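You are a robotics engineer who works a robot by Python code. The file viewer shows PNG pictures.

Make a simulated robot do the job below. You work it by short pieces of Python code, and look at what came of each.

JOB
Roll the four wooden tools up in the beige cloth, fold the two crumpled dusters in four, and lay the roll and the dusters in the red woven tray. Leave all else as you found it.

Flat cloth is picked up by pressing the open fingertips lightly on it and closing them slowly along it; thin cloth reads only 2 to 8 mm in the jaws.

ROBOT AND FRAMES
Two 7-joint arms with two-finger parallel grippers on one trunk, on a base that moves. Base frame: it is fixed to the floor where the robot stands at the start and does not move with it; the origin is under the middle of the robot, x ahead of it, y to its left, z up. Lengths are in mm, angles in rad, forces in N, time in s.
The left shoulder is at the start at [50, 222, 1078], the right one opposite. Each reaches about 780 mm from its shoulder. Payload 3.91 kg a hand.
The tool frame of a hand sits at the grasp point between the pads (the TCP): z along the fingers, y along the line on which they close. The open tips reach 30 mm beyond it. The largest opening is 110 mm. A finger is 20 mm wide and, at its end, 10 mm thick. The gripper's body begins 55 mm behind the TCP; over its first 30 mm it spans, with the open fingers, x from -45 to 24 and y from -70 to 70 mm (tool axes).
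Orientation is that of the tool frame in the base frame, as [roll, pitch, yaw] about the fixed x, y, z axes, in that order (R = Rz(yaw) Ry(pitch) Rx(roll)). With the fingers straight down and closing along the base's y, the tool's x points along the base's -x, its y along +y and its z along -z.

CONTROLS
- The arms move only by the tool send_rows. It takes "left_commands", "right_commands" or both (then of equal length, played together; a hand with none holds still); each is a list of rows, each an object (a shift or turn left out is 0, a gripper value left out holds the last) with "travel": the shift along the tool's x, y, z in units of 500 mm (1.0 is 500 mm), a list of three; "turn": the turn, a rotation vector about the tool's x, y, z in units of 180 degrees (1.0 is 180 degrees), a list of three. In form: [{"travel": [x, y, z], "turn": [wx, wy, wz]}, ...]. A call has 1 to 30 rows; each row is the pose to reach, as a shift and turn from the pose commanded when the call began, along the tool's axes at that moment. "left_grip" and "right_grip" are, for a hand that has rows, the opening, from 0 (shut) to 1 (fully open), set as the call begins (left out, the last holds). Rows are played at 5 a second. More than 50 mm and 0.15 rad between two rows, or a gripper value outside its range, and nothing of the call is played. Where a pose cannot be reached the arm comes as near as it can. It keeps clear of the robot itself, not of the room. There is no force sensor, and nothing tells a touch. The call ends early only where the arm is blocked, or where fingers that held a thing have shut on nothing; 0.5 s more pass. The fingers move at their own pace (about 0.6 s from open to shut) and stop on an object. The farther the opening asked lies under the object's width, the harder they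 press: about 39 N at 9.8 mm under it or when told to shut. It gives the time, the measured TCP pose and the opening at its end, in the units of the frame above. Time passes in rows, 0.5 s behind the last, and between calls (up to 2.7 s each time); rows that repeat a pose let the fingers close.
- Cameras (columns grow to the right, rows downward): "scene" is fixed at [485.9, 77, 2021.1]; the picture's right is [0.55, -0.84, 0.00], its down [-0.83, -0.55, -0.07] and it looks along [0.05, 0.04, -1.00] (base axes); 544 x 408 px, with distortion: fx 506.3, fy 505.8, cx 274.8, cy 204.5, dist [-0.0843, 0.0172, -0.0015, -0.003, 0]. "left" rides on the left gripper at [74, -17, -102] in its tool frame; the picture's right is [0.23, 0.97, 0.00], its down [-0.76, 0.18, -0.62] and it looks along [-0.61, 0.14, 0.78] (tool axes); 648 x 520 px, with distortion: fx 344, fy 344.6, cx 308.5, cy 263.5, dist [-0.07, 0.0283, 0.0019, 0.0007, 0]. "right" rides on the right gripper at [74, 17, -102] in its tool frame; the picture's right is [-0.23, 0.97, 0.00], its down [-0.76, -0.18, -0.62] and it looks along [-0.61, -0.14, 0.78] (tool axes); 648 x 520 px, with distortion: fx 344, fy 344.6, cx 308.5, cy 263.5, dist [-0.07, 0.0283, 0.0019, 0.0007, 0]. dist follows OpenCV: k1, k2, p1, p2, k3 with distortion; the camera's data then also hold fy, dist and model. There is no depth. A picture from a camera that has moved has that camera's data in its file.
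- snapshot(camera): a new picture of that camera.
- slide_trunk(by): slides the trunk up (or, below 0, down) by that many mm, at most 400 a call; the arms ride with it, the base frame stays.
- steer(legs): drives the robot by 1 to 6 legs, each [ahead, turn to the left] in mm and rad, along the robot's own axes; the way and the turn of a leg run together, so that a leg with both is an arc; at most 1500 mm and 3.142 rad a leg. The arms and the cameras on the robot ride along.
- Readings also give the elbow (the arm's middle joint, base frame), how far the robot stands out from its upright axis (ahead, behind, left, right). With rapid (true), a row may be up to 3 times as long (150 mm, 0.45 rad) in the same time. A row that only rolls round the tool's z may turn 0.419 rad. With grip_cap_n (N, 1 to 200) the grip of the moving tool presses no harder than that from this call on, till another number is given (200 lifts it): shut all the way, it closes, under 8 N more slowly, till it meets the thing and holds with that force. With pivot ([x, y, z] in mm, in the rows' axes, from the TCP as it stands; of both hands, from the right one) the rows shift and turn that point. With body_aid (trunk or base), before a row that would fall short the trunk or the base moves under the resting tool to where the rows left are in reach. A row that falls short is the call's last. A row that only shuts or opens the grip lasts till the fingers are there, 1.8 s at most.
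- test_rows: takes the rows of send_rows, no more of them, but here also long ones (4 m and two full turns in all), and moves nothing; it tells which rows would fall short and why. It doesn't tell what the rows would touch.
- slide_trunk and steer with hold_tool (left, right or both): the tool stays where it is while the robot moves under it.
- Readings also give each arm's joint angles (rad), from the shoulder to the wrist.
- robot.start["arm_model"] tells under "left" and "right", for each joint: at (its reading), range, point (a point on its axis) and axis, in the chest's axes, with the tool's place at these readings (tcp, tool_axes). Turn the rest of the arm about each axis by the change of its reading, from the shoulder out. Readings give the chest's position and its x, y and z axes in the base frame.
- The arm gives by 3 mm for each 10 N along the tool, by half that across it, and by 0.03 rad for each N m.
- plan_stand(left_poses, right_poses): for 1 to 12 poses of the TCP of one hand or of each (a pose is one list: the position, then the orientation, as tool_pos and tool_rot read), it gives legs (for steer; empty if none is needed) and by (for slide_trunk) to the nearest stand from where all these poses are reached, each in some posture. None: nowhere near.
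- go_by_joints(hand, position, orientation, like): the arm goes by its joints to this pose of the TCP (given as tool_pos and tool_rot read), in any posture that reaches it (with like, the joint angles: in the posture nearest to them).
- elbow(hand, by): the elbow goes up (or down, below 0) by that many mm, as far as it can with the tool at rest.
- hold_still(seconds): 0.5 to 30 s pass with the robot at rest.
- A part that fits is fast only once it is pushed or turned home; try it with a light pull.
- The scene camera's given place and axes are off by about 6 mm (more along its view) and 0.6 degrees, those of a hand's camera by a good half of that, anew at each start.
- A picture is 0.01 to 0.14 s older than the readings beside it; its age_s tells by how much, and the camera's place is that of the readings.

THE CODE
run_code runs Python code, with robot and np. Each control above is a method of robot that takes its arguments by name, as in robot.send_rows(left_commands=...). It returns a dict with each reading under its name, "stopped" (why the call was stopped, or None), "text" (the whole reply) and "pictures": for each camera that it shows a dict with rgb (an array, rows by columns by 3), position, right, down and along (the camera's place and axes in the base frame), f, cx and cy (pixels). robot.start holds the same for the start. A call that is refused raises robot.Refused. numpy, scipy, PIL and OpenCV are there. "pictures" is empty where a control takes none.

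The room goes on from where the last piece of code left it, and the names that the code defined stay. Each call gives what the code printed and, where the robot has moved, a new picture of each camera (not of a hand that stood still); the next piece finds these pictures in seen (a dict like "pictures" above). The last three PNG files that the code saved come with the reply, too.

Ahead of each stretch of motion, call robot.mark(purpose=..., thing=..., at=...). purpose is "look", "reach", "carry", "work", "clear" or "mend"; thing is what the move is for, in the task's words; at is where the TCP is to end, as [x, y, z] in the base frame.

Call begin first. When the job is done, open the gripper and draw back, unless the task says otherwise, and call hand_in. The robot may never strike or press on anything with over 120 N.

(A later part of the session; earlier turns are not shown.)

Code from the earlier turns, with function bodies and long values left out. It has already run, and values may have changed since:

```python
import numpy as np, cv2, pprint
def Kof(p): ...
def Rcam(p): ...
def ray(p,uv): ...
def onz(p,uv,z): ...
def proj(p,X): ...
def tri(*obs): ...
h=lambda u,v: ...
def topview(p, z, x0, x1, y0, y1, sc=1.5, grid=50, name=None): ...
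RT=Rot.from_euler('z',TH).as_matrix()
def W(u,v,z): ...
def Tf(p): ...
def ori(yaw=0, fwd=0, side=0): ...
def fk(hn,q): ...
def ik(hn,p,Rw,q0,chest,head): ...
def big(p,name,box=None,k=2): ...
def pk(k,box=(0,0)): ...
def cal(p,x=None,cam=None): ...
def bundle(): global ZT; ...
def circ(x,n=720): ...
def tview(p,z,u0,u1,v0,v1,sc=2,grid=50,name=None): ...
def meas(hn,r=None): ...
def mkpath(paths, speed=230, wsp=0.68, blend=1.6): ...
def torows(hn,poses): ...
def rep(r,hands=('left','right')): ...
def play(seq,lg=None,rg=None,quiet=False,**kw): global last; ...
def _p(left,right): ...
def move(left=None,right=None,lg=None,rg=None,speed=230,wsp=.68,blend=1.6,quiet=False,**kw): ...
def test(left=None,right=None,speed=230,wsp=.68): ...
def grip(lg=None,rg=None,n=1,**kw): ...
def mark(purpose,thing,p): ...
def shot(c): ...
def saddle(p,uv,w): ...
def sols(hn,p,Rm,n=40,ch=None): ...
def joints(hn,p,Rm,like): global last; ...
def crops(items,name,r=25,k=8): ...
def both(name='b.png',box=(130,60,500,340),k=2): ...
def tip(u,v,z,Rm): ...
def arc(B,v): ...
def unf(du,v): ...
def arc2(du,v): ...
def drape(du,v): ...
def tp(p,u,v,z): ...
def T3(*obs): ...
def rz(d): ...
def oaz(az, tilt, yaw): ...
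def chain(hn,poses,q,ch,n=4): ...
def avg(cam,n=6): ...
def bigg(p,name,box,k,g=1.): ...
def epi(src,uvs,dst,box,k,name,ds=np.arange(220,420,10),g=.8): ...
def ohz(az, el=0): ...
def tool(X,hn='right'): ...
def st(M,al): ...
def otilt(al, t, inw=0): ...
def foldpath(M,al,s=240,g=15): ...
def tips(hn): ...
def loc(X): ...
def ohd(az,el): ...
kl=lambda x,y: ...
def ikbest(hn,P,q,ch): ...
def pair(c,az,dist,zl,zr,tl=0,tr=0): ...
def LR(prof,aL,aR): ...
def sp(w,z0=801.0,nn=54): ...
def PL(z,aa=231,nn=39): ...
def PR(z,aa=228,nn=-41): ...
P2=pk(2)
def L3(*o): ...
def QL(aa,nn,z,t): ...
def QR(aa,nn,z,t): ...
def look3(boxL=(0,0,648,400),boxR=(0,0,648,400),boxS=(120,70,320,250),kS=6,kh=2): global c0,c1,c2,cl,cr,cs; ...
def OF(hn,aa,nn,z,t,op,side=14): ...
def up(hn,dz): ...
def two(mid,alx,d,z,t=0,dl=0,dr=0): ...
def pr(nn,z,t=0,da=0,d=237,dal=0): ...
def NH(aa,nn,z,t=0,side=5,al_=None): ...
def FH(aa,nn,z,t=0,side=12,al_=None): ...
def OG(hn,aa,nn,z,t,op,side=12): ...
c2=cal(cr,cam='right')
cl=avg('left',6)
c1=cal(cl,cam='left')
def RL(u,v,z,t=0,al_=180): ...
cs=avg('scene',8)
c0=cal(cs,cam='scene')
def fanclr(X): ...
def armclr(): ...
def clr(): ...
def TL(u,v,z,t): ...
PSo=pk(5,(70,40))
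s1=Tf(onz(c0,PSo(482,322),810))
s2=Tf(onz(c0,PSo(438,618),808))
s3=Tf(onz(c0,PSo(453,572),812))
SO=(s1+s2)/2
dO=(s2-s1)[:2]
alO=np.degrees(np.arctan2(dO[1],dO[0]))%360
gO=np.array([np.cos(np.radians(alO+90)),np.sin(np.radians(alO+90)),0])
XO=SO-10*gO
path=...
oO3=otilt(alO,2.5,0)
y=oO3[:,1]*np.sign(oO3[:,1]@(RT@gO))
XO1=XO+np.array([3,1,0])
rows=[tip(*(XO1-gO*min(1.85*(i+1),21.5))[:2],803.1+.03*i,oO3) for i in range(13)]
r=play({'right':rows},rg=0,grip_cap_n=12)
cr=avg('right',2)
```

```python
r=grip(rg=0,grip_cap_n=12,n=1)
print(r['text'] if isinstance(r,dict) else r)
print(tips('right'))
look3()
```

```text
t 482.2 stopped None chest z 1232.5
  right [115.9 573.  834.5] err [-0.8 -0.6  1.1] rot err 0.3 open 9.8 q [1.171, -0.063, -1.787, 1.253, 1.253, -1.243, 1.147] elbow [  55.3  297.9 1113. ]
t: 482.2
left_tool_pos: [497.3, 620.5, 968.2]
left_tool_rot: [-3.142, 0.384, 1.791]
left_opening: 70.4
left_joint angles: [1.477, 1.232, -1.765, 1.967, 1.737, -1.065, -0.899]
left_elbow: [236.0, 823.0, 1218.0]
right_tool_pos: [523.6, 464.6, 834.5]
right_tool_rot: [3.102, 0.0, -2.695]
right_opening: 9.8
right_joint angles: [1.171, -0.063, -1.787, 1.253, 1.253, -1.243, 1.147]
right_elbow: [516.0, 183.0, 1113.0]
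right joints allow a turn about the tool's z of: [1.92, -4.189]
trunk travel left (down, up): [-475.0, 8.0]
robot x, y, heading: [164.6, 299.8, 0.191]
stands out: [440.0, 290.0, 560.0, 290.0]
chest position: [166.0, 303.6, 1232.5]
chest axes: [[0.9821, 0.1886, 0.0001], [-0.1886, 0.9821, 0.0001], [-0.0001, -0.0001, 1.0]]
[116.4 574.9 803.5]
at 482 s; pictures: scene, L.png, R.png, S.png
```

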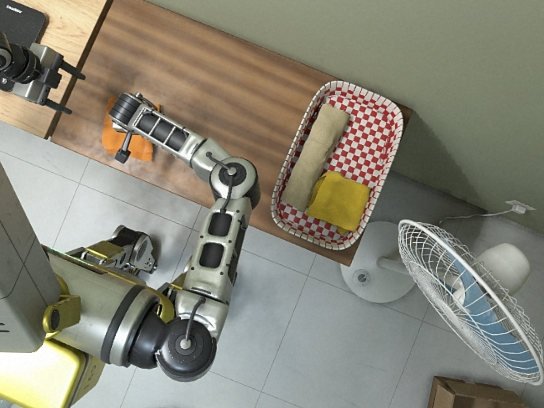

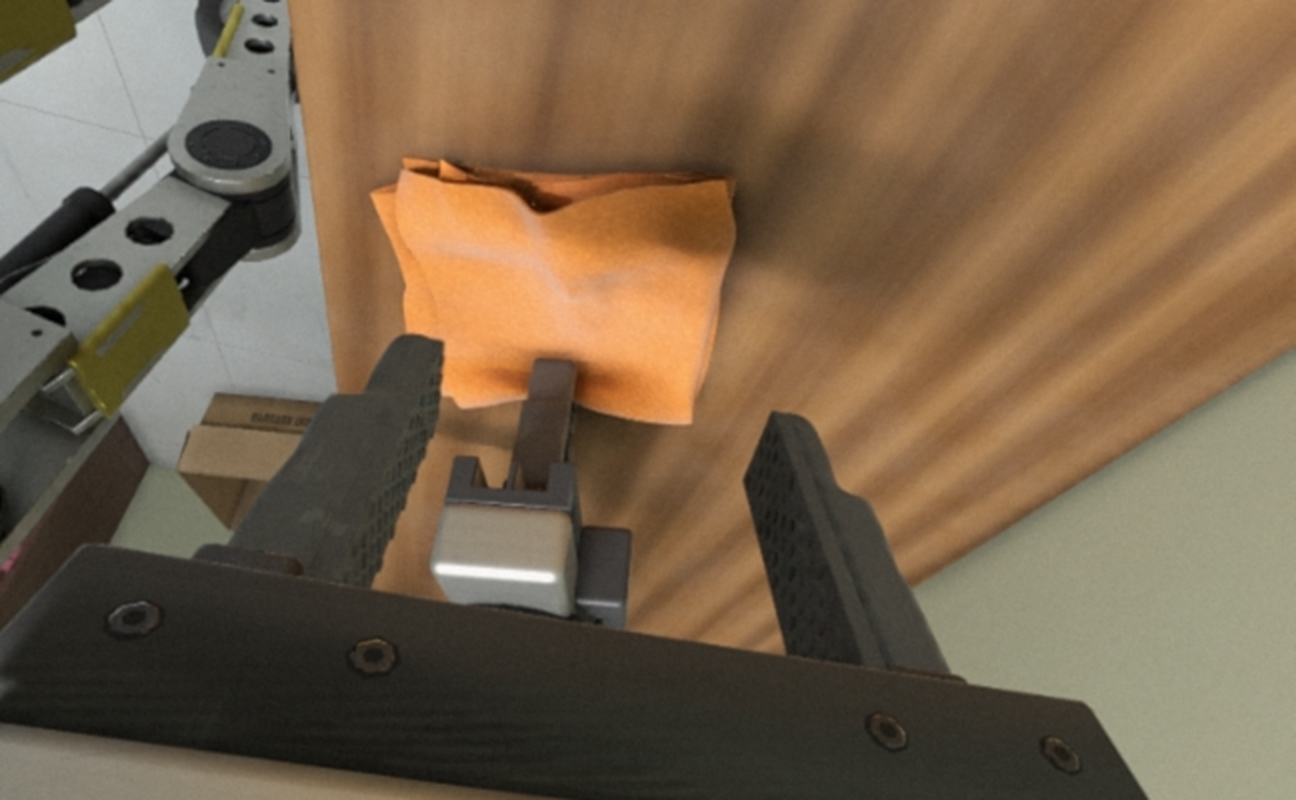

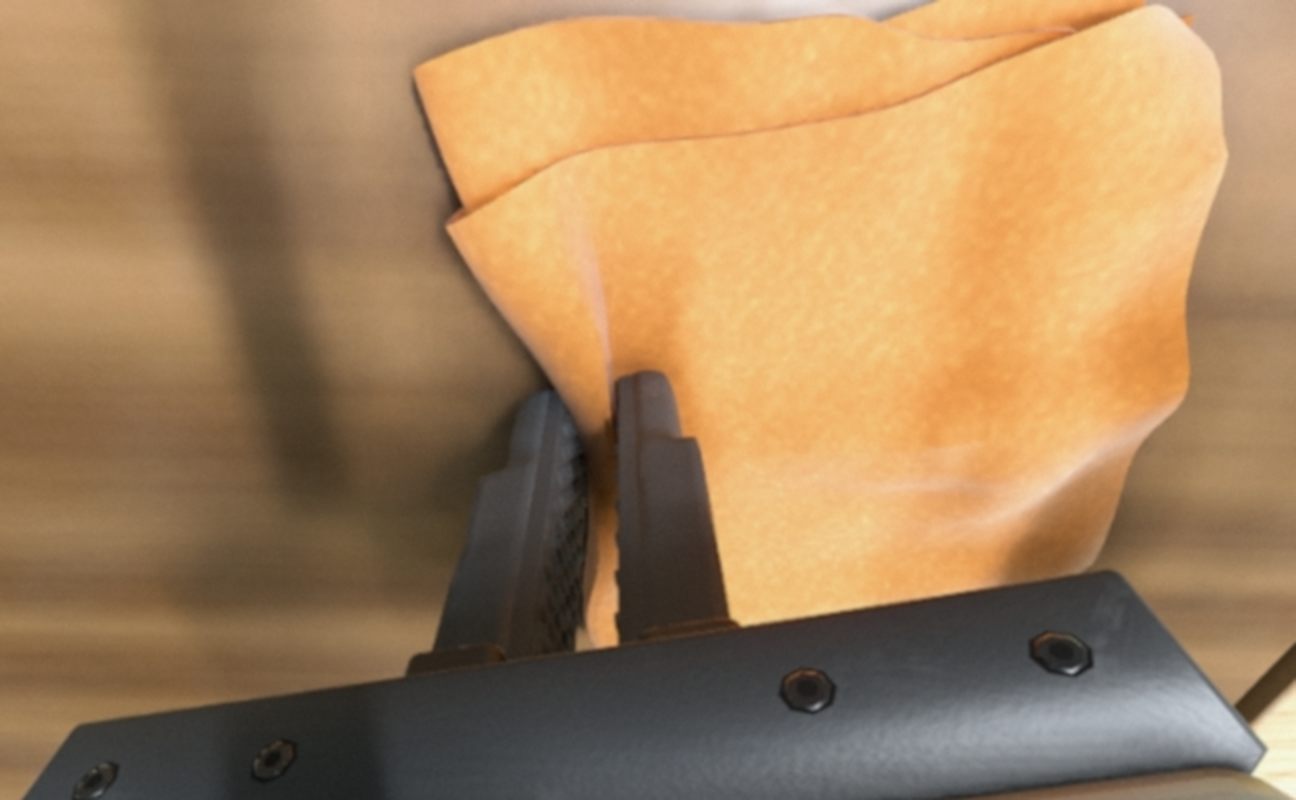

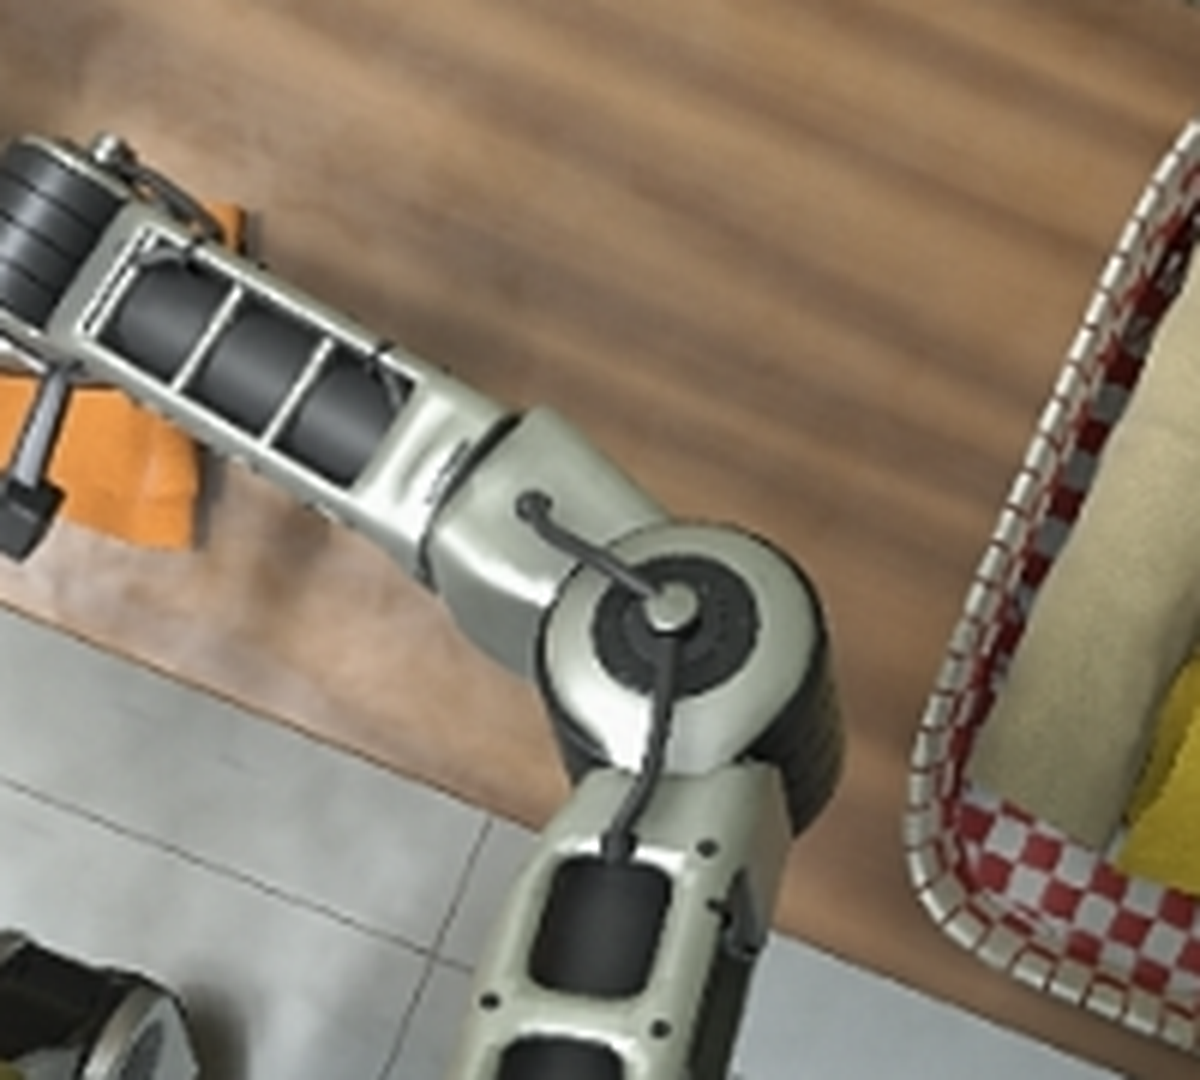

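```python
bigg(cr,'R.png',(220,150,420,350),6); bigg(cl,'L.png',(170,60,390,260),5)
oC=otilt(150,0,0)
path=[tip(117,578,850,oO3),tip(120,585,930,otilt(185,0,0)),tip(160,480,985,otilt(150,0,0)),tip(250,260,990,otilt(110,8,0)),TL(325,90,975,15)]
r=test(right=path)
for p in [TL(335,84,935,15),TL(325,84,903,18),TL(300,84,873,22),TL(275,84,845,25),TL(250,84,817,25),TL(335,84,935,25)]:
    r=test(right=path[:-1]+[p])
```

```text
19 rows: every row is in reach
19 rows: every row is in reach
19 rows: every row is in reach
19 rows: every row is in reach
20 rows: every row is in reach
20 rows: every row is in reach
19 rows: every row is in reach
at 482 s; pictures: scene, R.png, L.png
```

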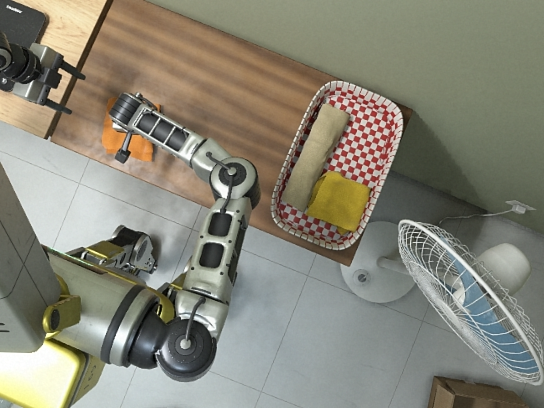

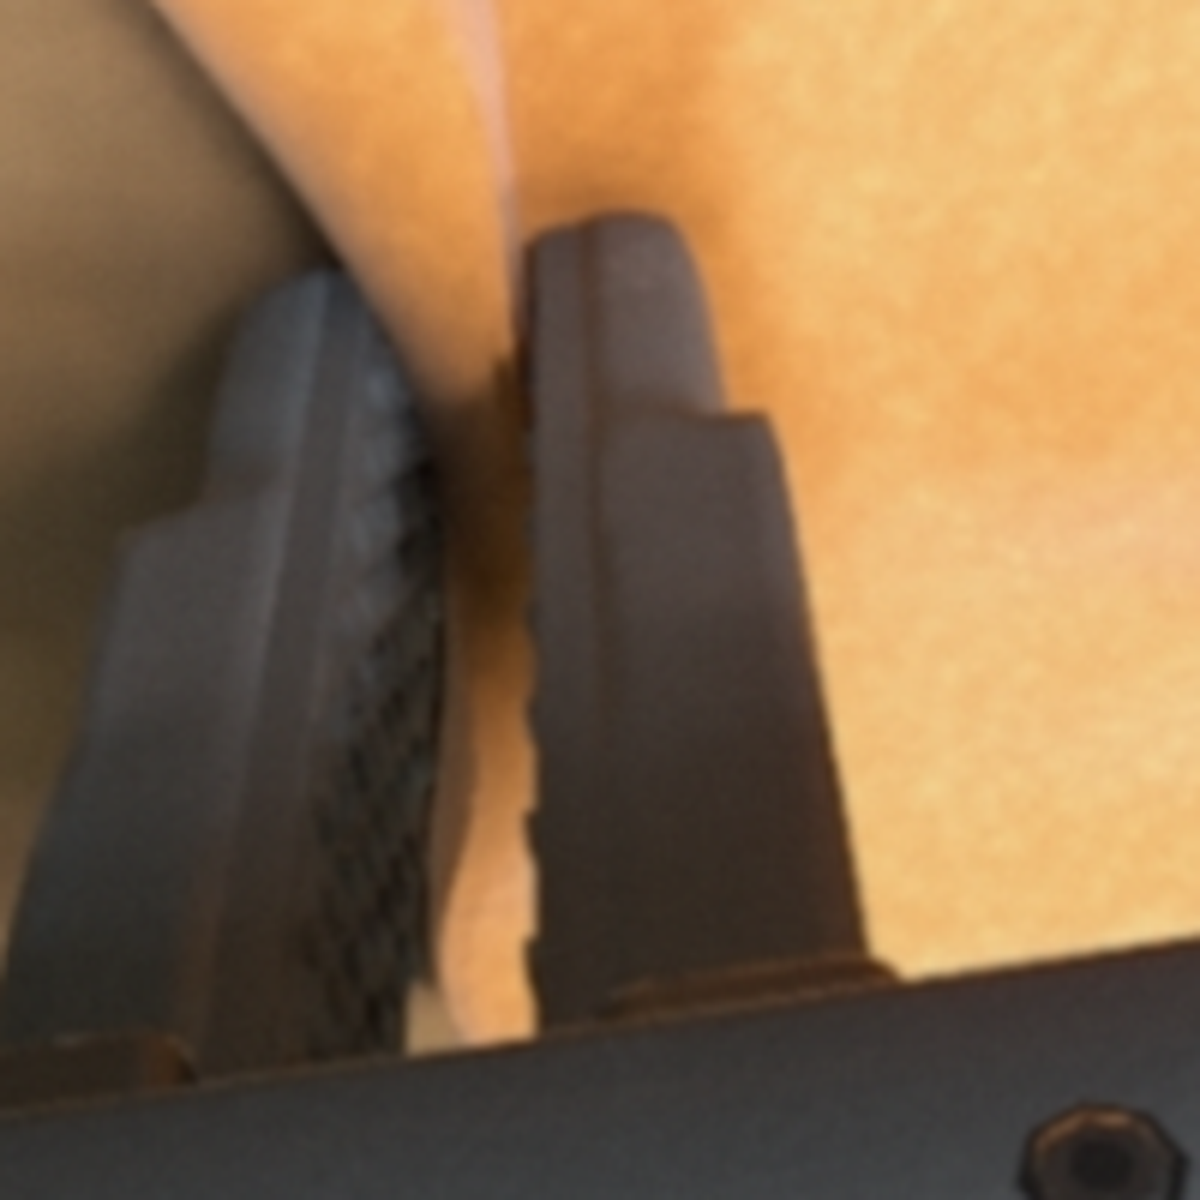

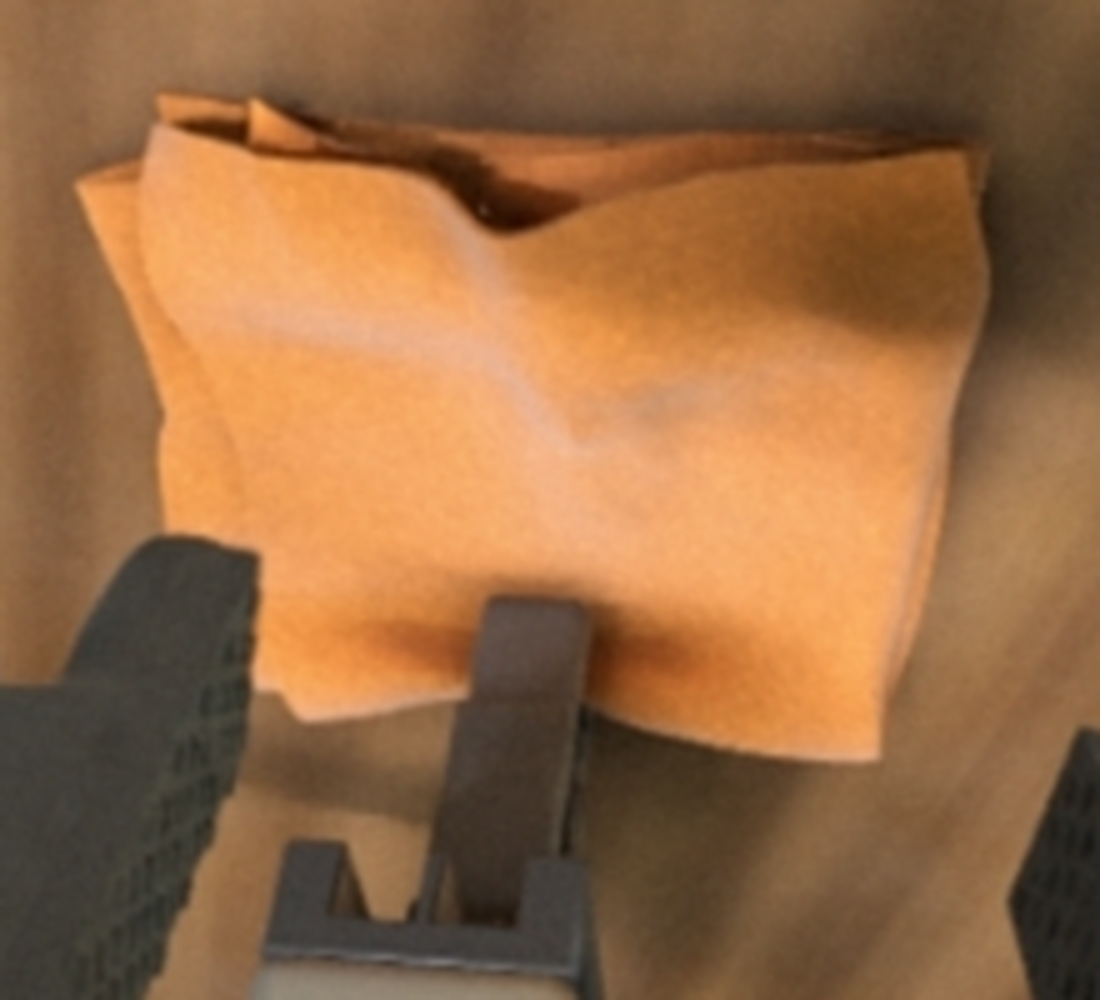

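```python
mark('carry','folded orange duster',tip(125,570,945,oO3)[0])
move(right=[tip(115,583,835,oO3),tip(112,594,885,otilt(192,0,0)),tip(125,570,945,otilt(182,0,0))],speed=170,grip_cap_n=14)
look3()
```

```text
t 484.0 stopped None chest z 1232.6
  right [123.5 569.7 976.4] err [-1.5 -0.3  1.4] rot err 0.2 open 9.2 q [1.408, -0.017, -1.606, 1.454, 1.415, -1.522, 1.44] elbow [  77.3  285.5 1184. ]
at 484 s; pictures: scene, right, L.png, R.png, S.png
```

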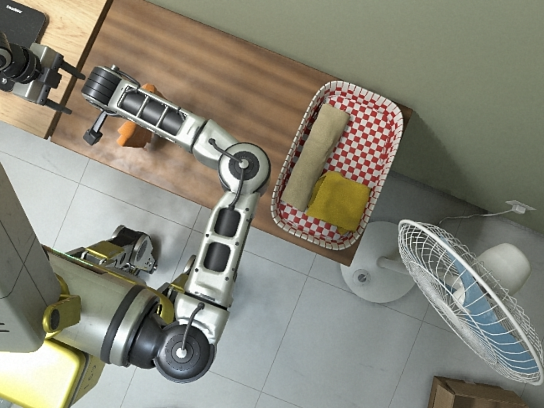

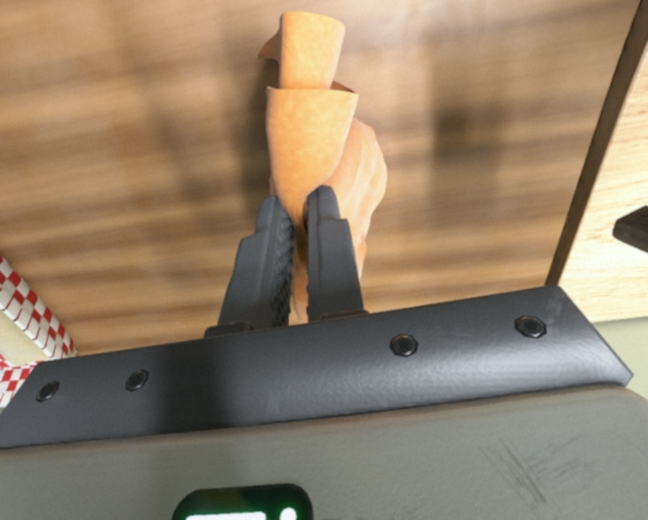

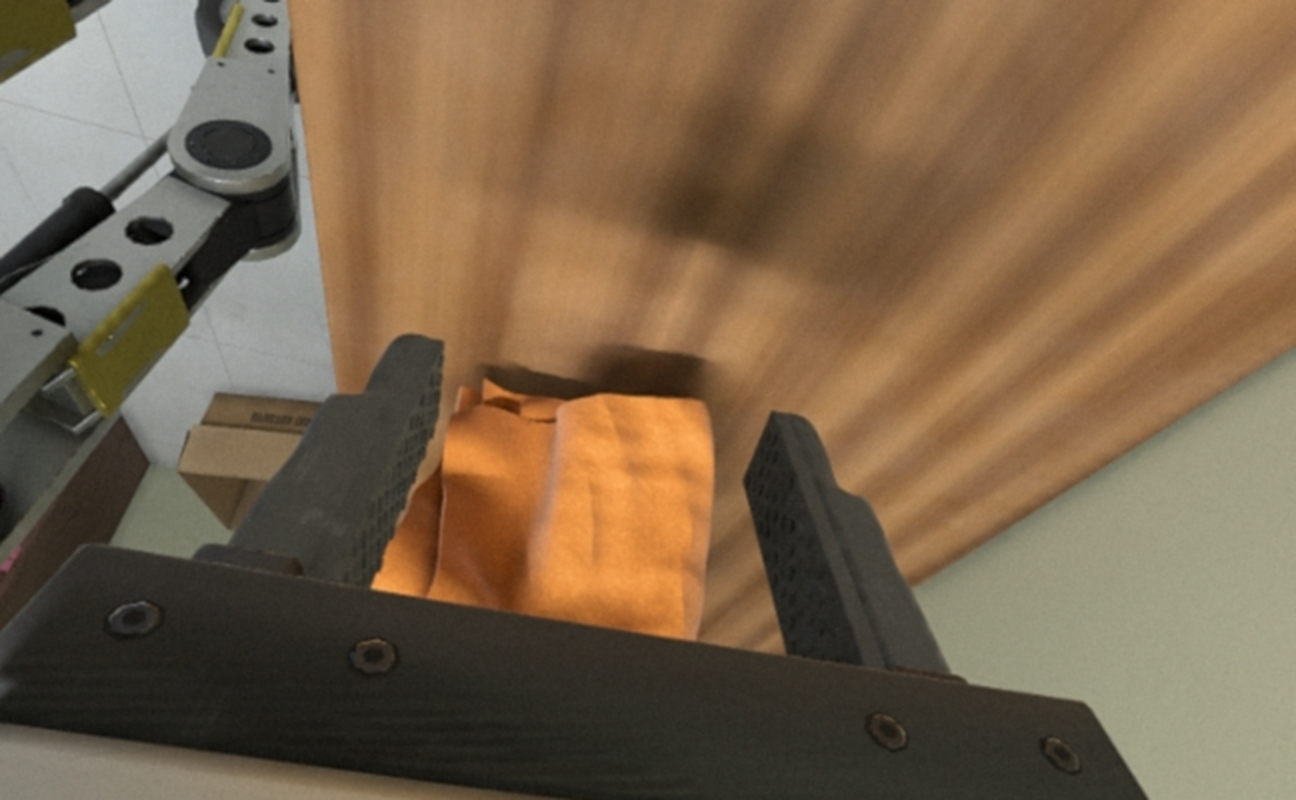

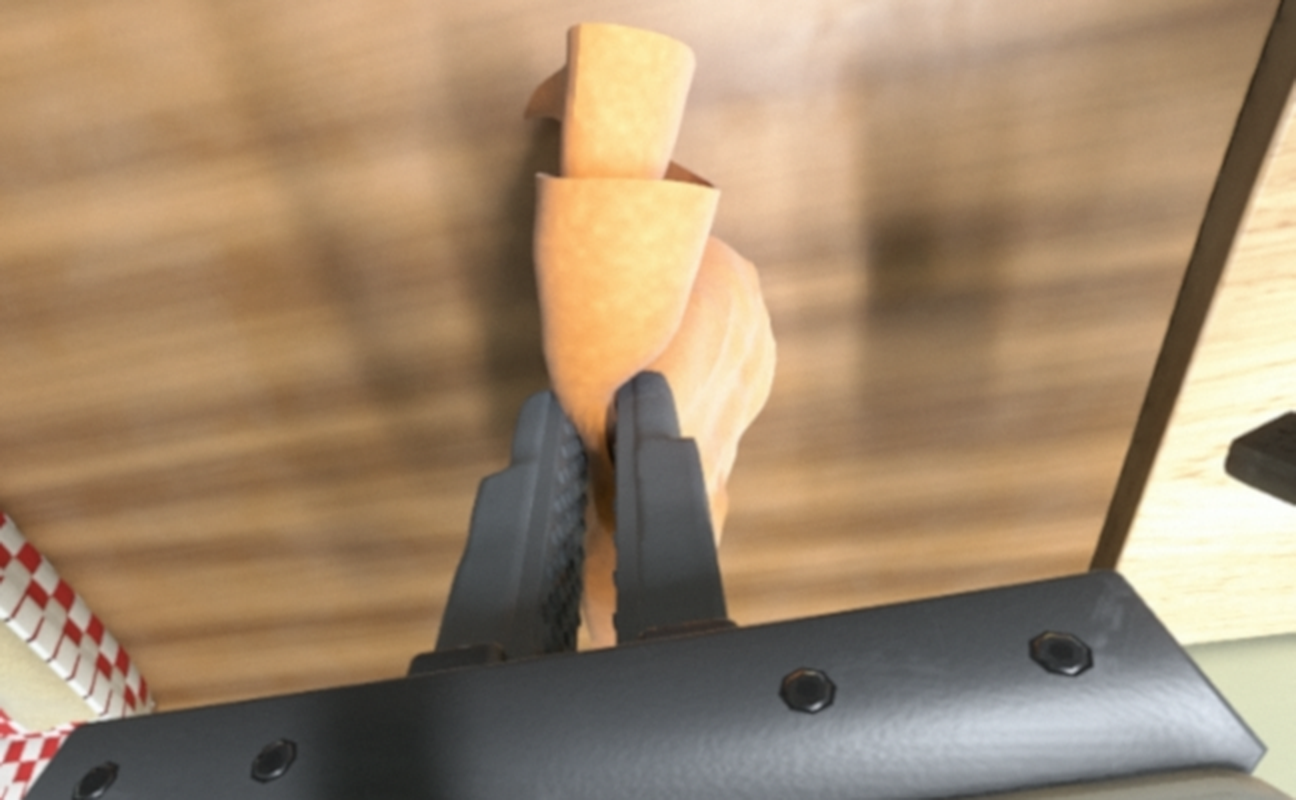

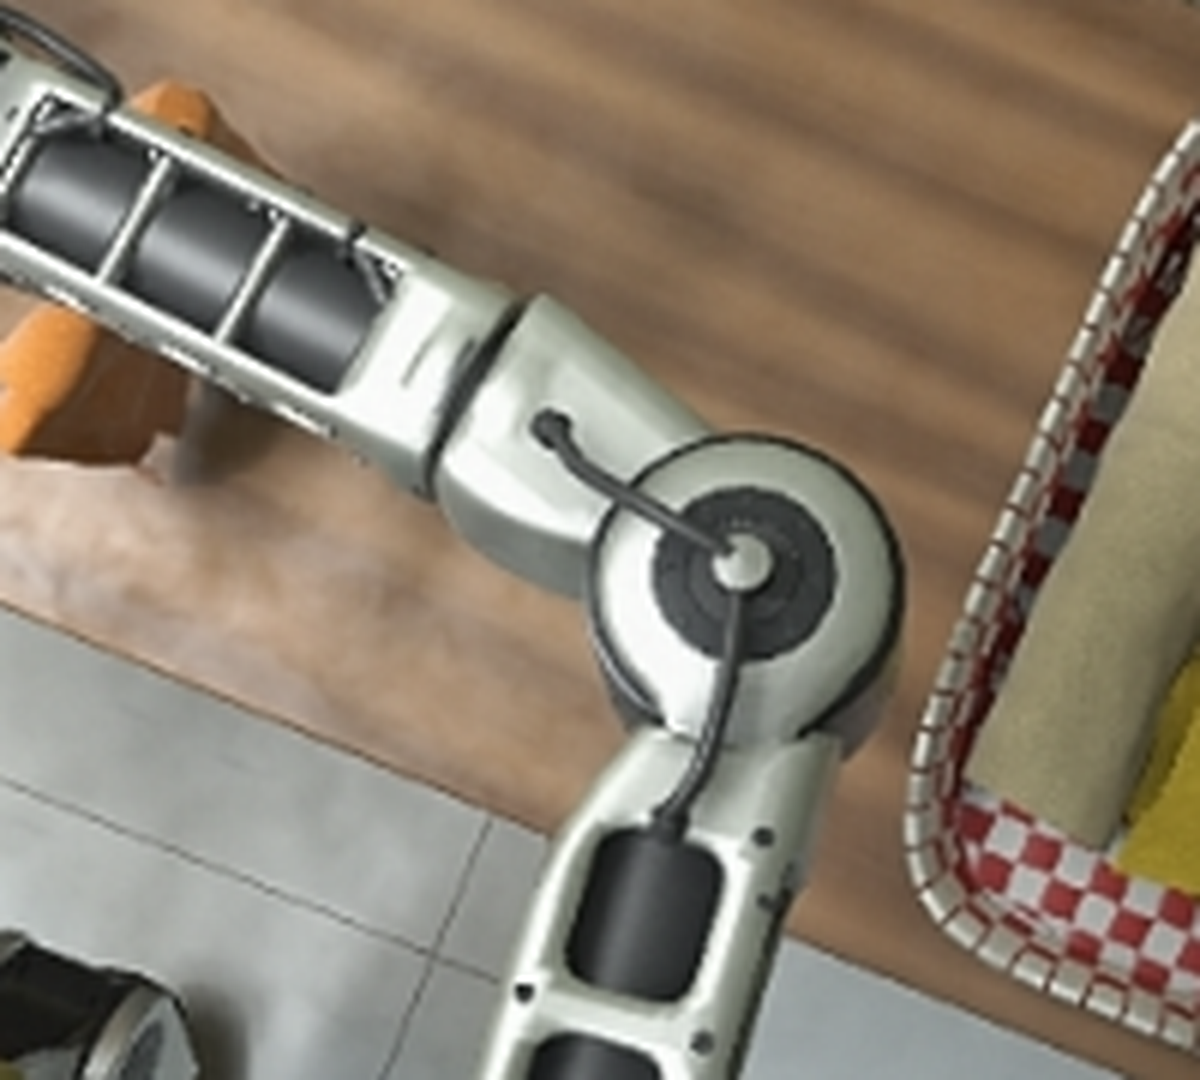

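```python
bigg(cs,'S.png',(230,60,450,290),5)
bigg(cs,'S2.png',(90,60,190,170),10)
bigg(cl,'L.png',(170,160,390,330),5)
```

```text
at 484 s; pictures: S.png, S2.png, L.png
```

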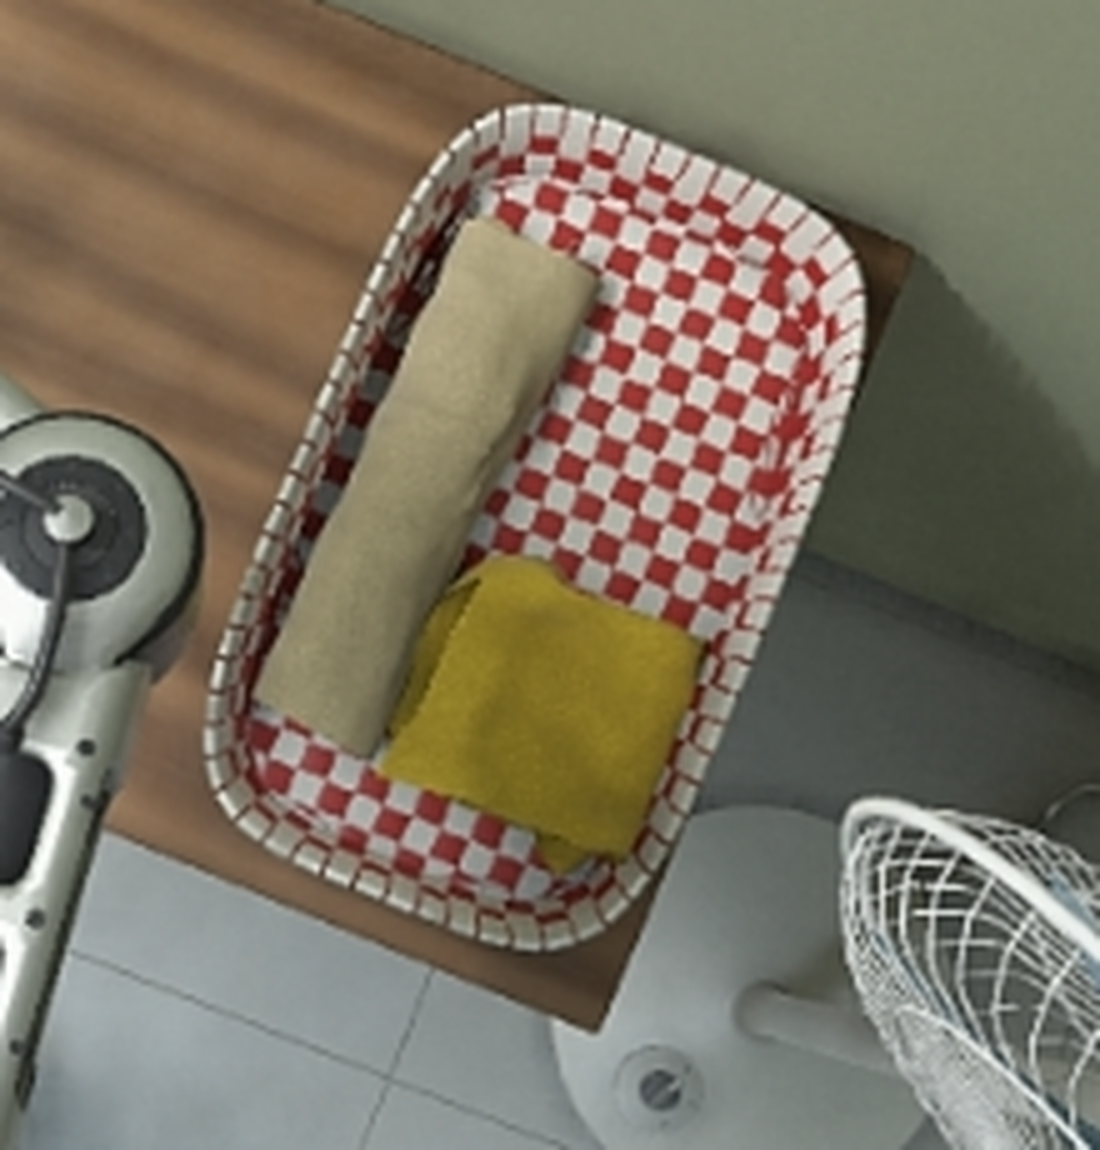

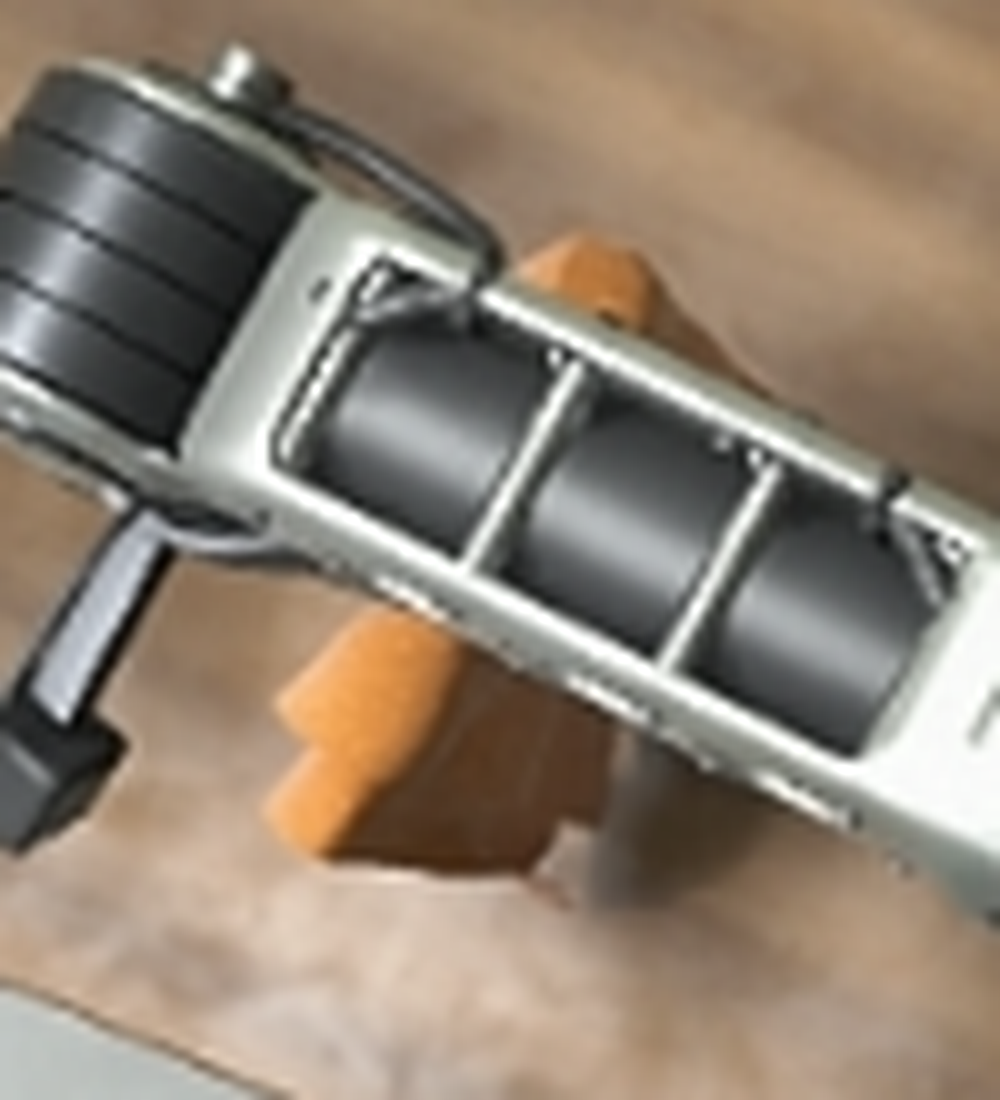

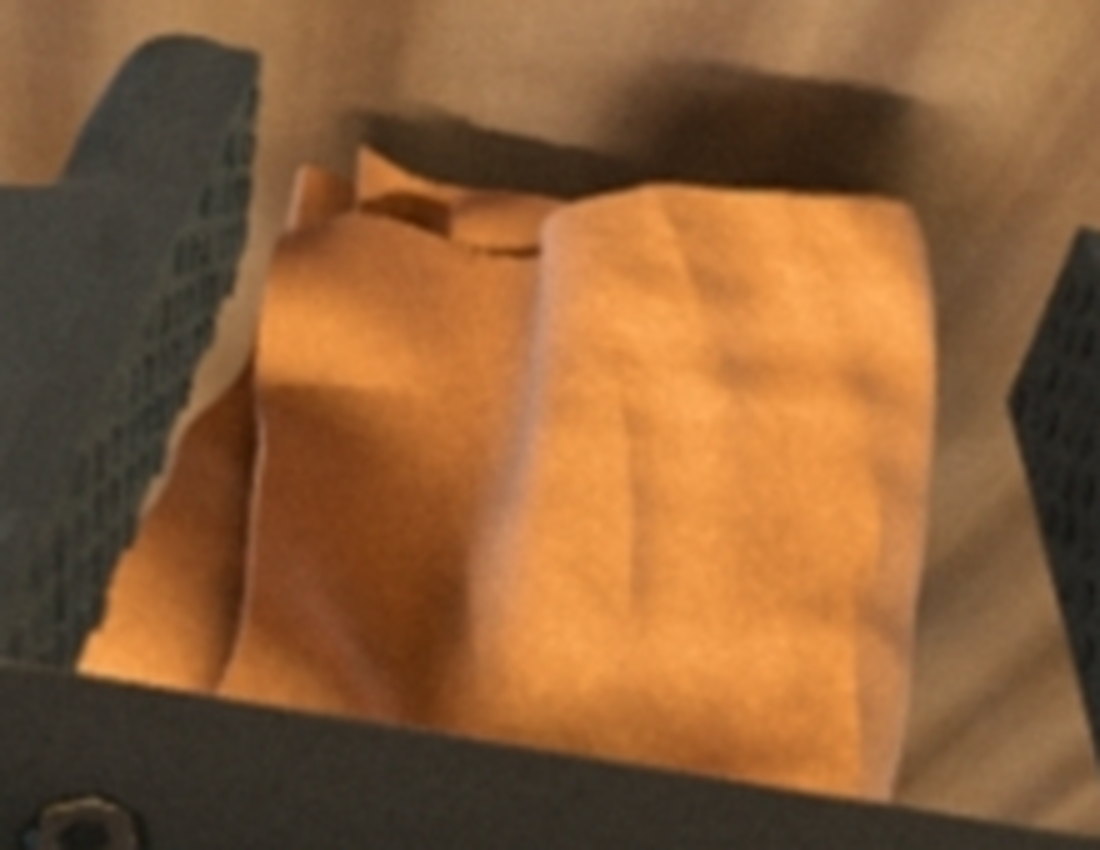

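```python
PS=pk(5,(230,60)); PS2=pk(10,(90,60)); PL=pk(5,(170,160)); P2=pk(2)
print('spine ends (scene, z 950)')
for nm,uv in (('inner near',(290,835)),('outer near',(290,725)),('far',(595,235))): print(nm,Tf(onz(c0,PS2(*uv),950)))
print('tri inner end'); T3((c0,PS2(290,835)),(c2,P2(630,30)))
print('corner low'); T3((c0,PS2(568,905)),(c2,P2(527,115)))
for nm,uv in (('L hem a',(365,148)),('L hem b',(300,168)),('L hem far',(905,200))):
    o,d=ray(c1,PL(*uv)); print(nm,[Tf(onz(c1,PL(*uv),z)).round() for z in (820,835,850)])
print('tray')
for nm,uv,z in (('roll far right',(600,272),830),('roll mid right',(525,440),830),('roll near',(462,570),830),('floor far',(660,225),805),('floor far right',(775,275),805),('floor right',(790,380),805),('floor right2',(745,540),805),('rim right',(850,380),842),('rim far',(700,155),842),('yellow spine L',(530,560),825),('yellow spine R',(705,640),825)):
    print(nm,Tf(onz(c0,PS(*uv),z)).round())
```

```text
spine ends (scene, z 950)
inner near [ 53.2 581.8 950. ]
outer near [ 75.2 591.3 950. ]
far [198.9 572.6 950. ]
tri inner end
[ 54.5 587.7 933.3] [0.5, 0.5]
corner low
[ 70.9 553.3 838.9] [2.7, 2.7]
L hem a [array([ 82., 581., 820.]), array([ 83., 599., 835.]), array([ 84., 617., 850.])]
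L hem b [array([ 70., 571., 820.]), array([ 72., 590., 835.]), array([ 74., 608., 850.])]
L hem far [array([182., 601., 820.]), array([176., 617., 835.]), array([171., 634., 850.])]
tray
roll far right [333. 139. 830.]
roll mid right [244. 142. 830.]
roll near [174. 147. 830.]
floor far [373. 119. 805.]
floor far right [372.  57. 805.]
floor right [326.  32. 805.]
floor right2 [244.  24. 805.]
rim right [327.  10. 842.]
rim far [401. 116. 842.]
yellow spine L [192. 119. 825.]
yellow spine R [188.  27. 825.]
at 484 s; pictures: none, as the robot has not moved
```

```python
path=[tip(160,490,985,otilt(155,0,0)),tip(245,280,997,otilt(115,5,0)),tip(318,120,990,otilt(94,10,0)),TL(338,89,962,12)]
r=test(right=path)
if 'every row is in reach' in r['text']:
    mark('carry','folded orange duster',path[-1][0])
    move(right=path,speed=200,wsp=.6)
    clr()
    look3(boxS=(230,60,450,290),kS=5)
```

```text
16 rows: every row is in reach
t 490.7 stopped None chest z 1232.5
  right [331.5  88.4 991.7] err [-0.3 -0.6  0.4] rot err 0.4 open 9.2 q [1.388, 0.791, -1.414, 0.956, 1.419, -1.309, 1.73] elbow [   4.8   62.2 1195. ]
fan clearance to axis: elbow, forearm, wrist [172, 156, 188, 232]
at 491 s; pictures: scene, right, L.png, R.png, S.png
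```

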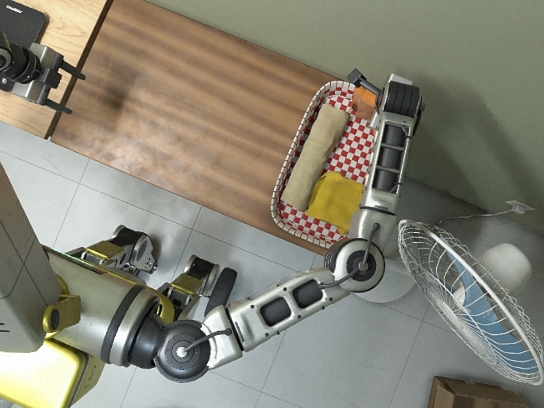

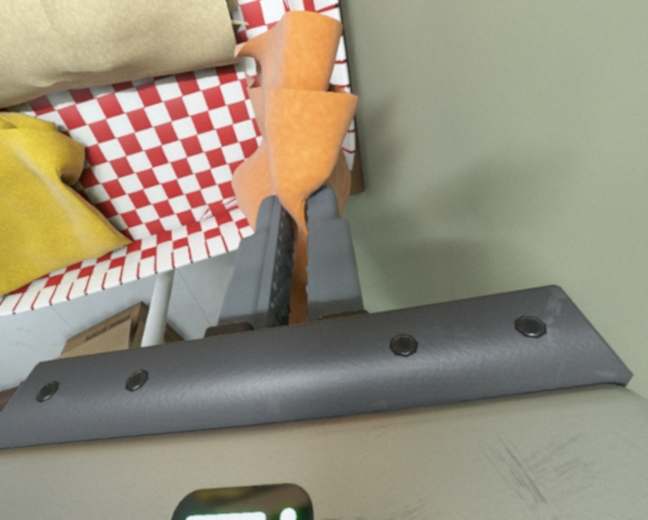

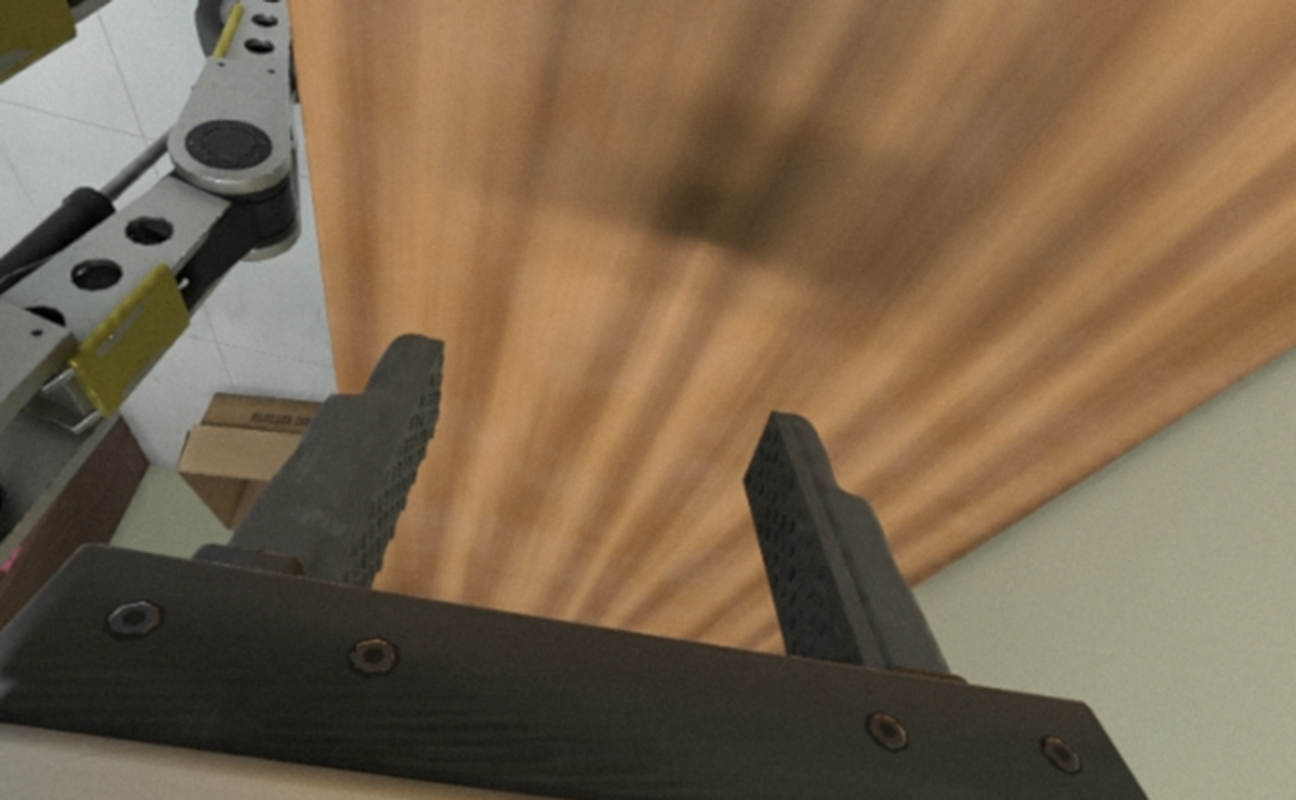

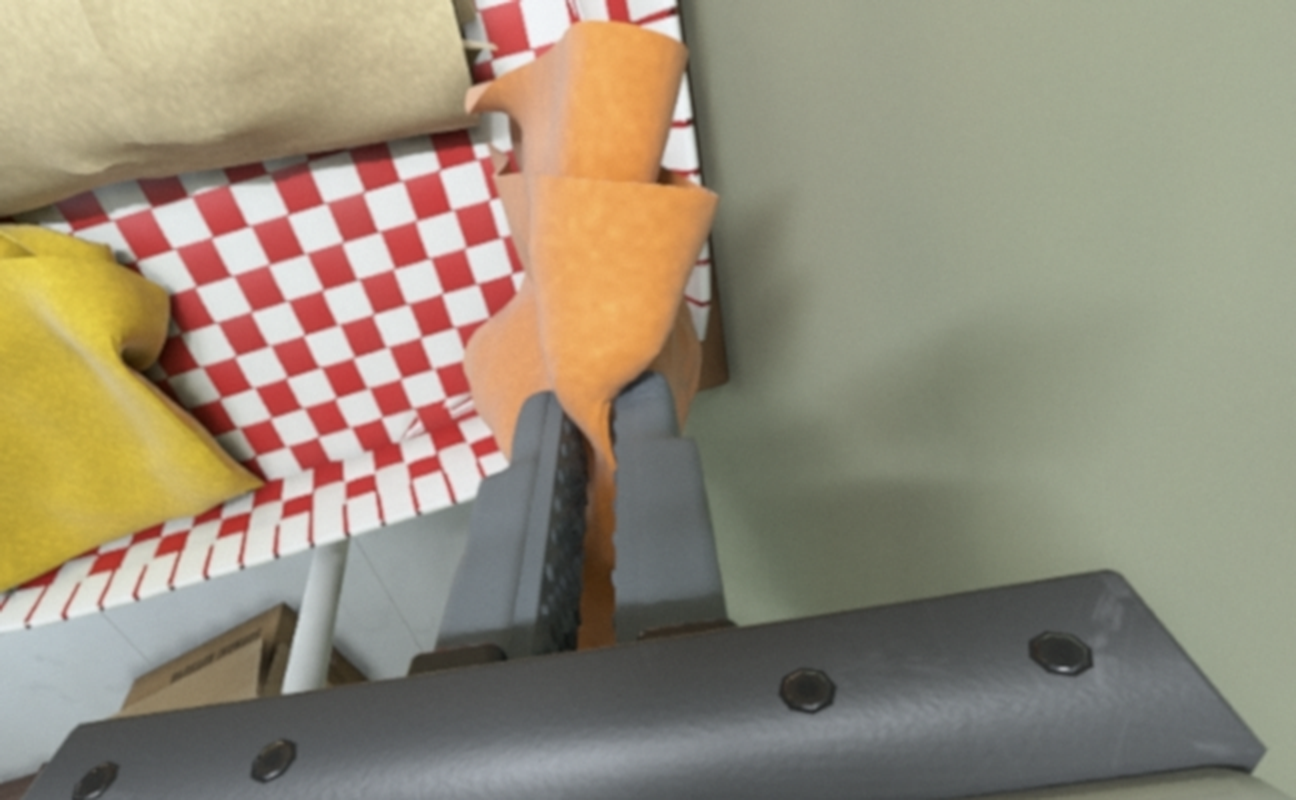

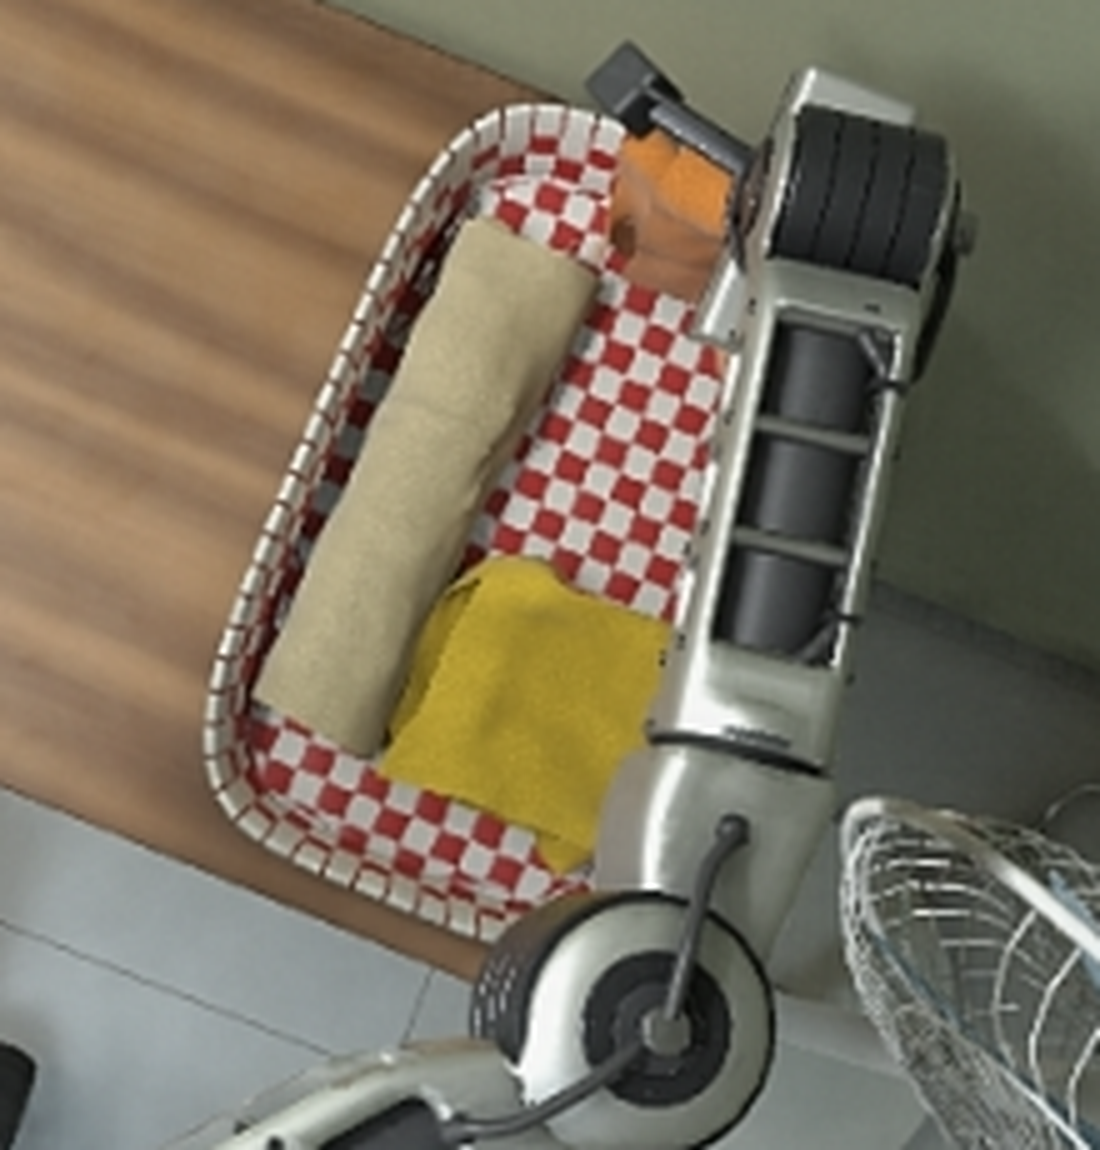

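```python
path=[TL(340,89,935,12),TL(332,89,912,14),TL(310,89,892,17),TL(283,88,867,20),TL(258,88,841,22),TL(243,88,824,23),TL(239,88,818,23)]
r=test(right=path)
if 'every row is in reach' in r['text']:
    mark('carry','folded orange duster',path[-1][0])
    move(right=path,speed=95,wsp=.5)
    clr()
    look3(boxS=(230,60,450,290),kS=5)
```

```text
6 rows: every row is in reach
t 494.0 stopped None chest z 1232.0
  right [226.9  87.2 846.7] err [-0.4 -0.8  1.1] rot err 0.4 open 7.9 q [1.042, 1.117, -1.557, 1.485, 1.136, -0.737, 2.126] elbow [ -87.3    1.5 1157. ]
fan clearance to axis: elbow, forearm, wrist [187, 133, 102, 129]
at 494 s; pictures: scene, right, L.png, R.png, S.png
```

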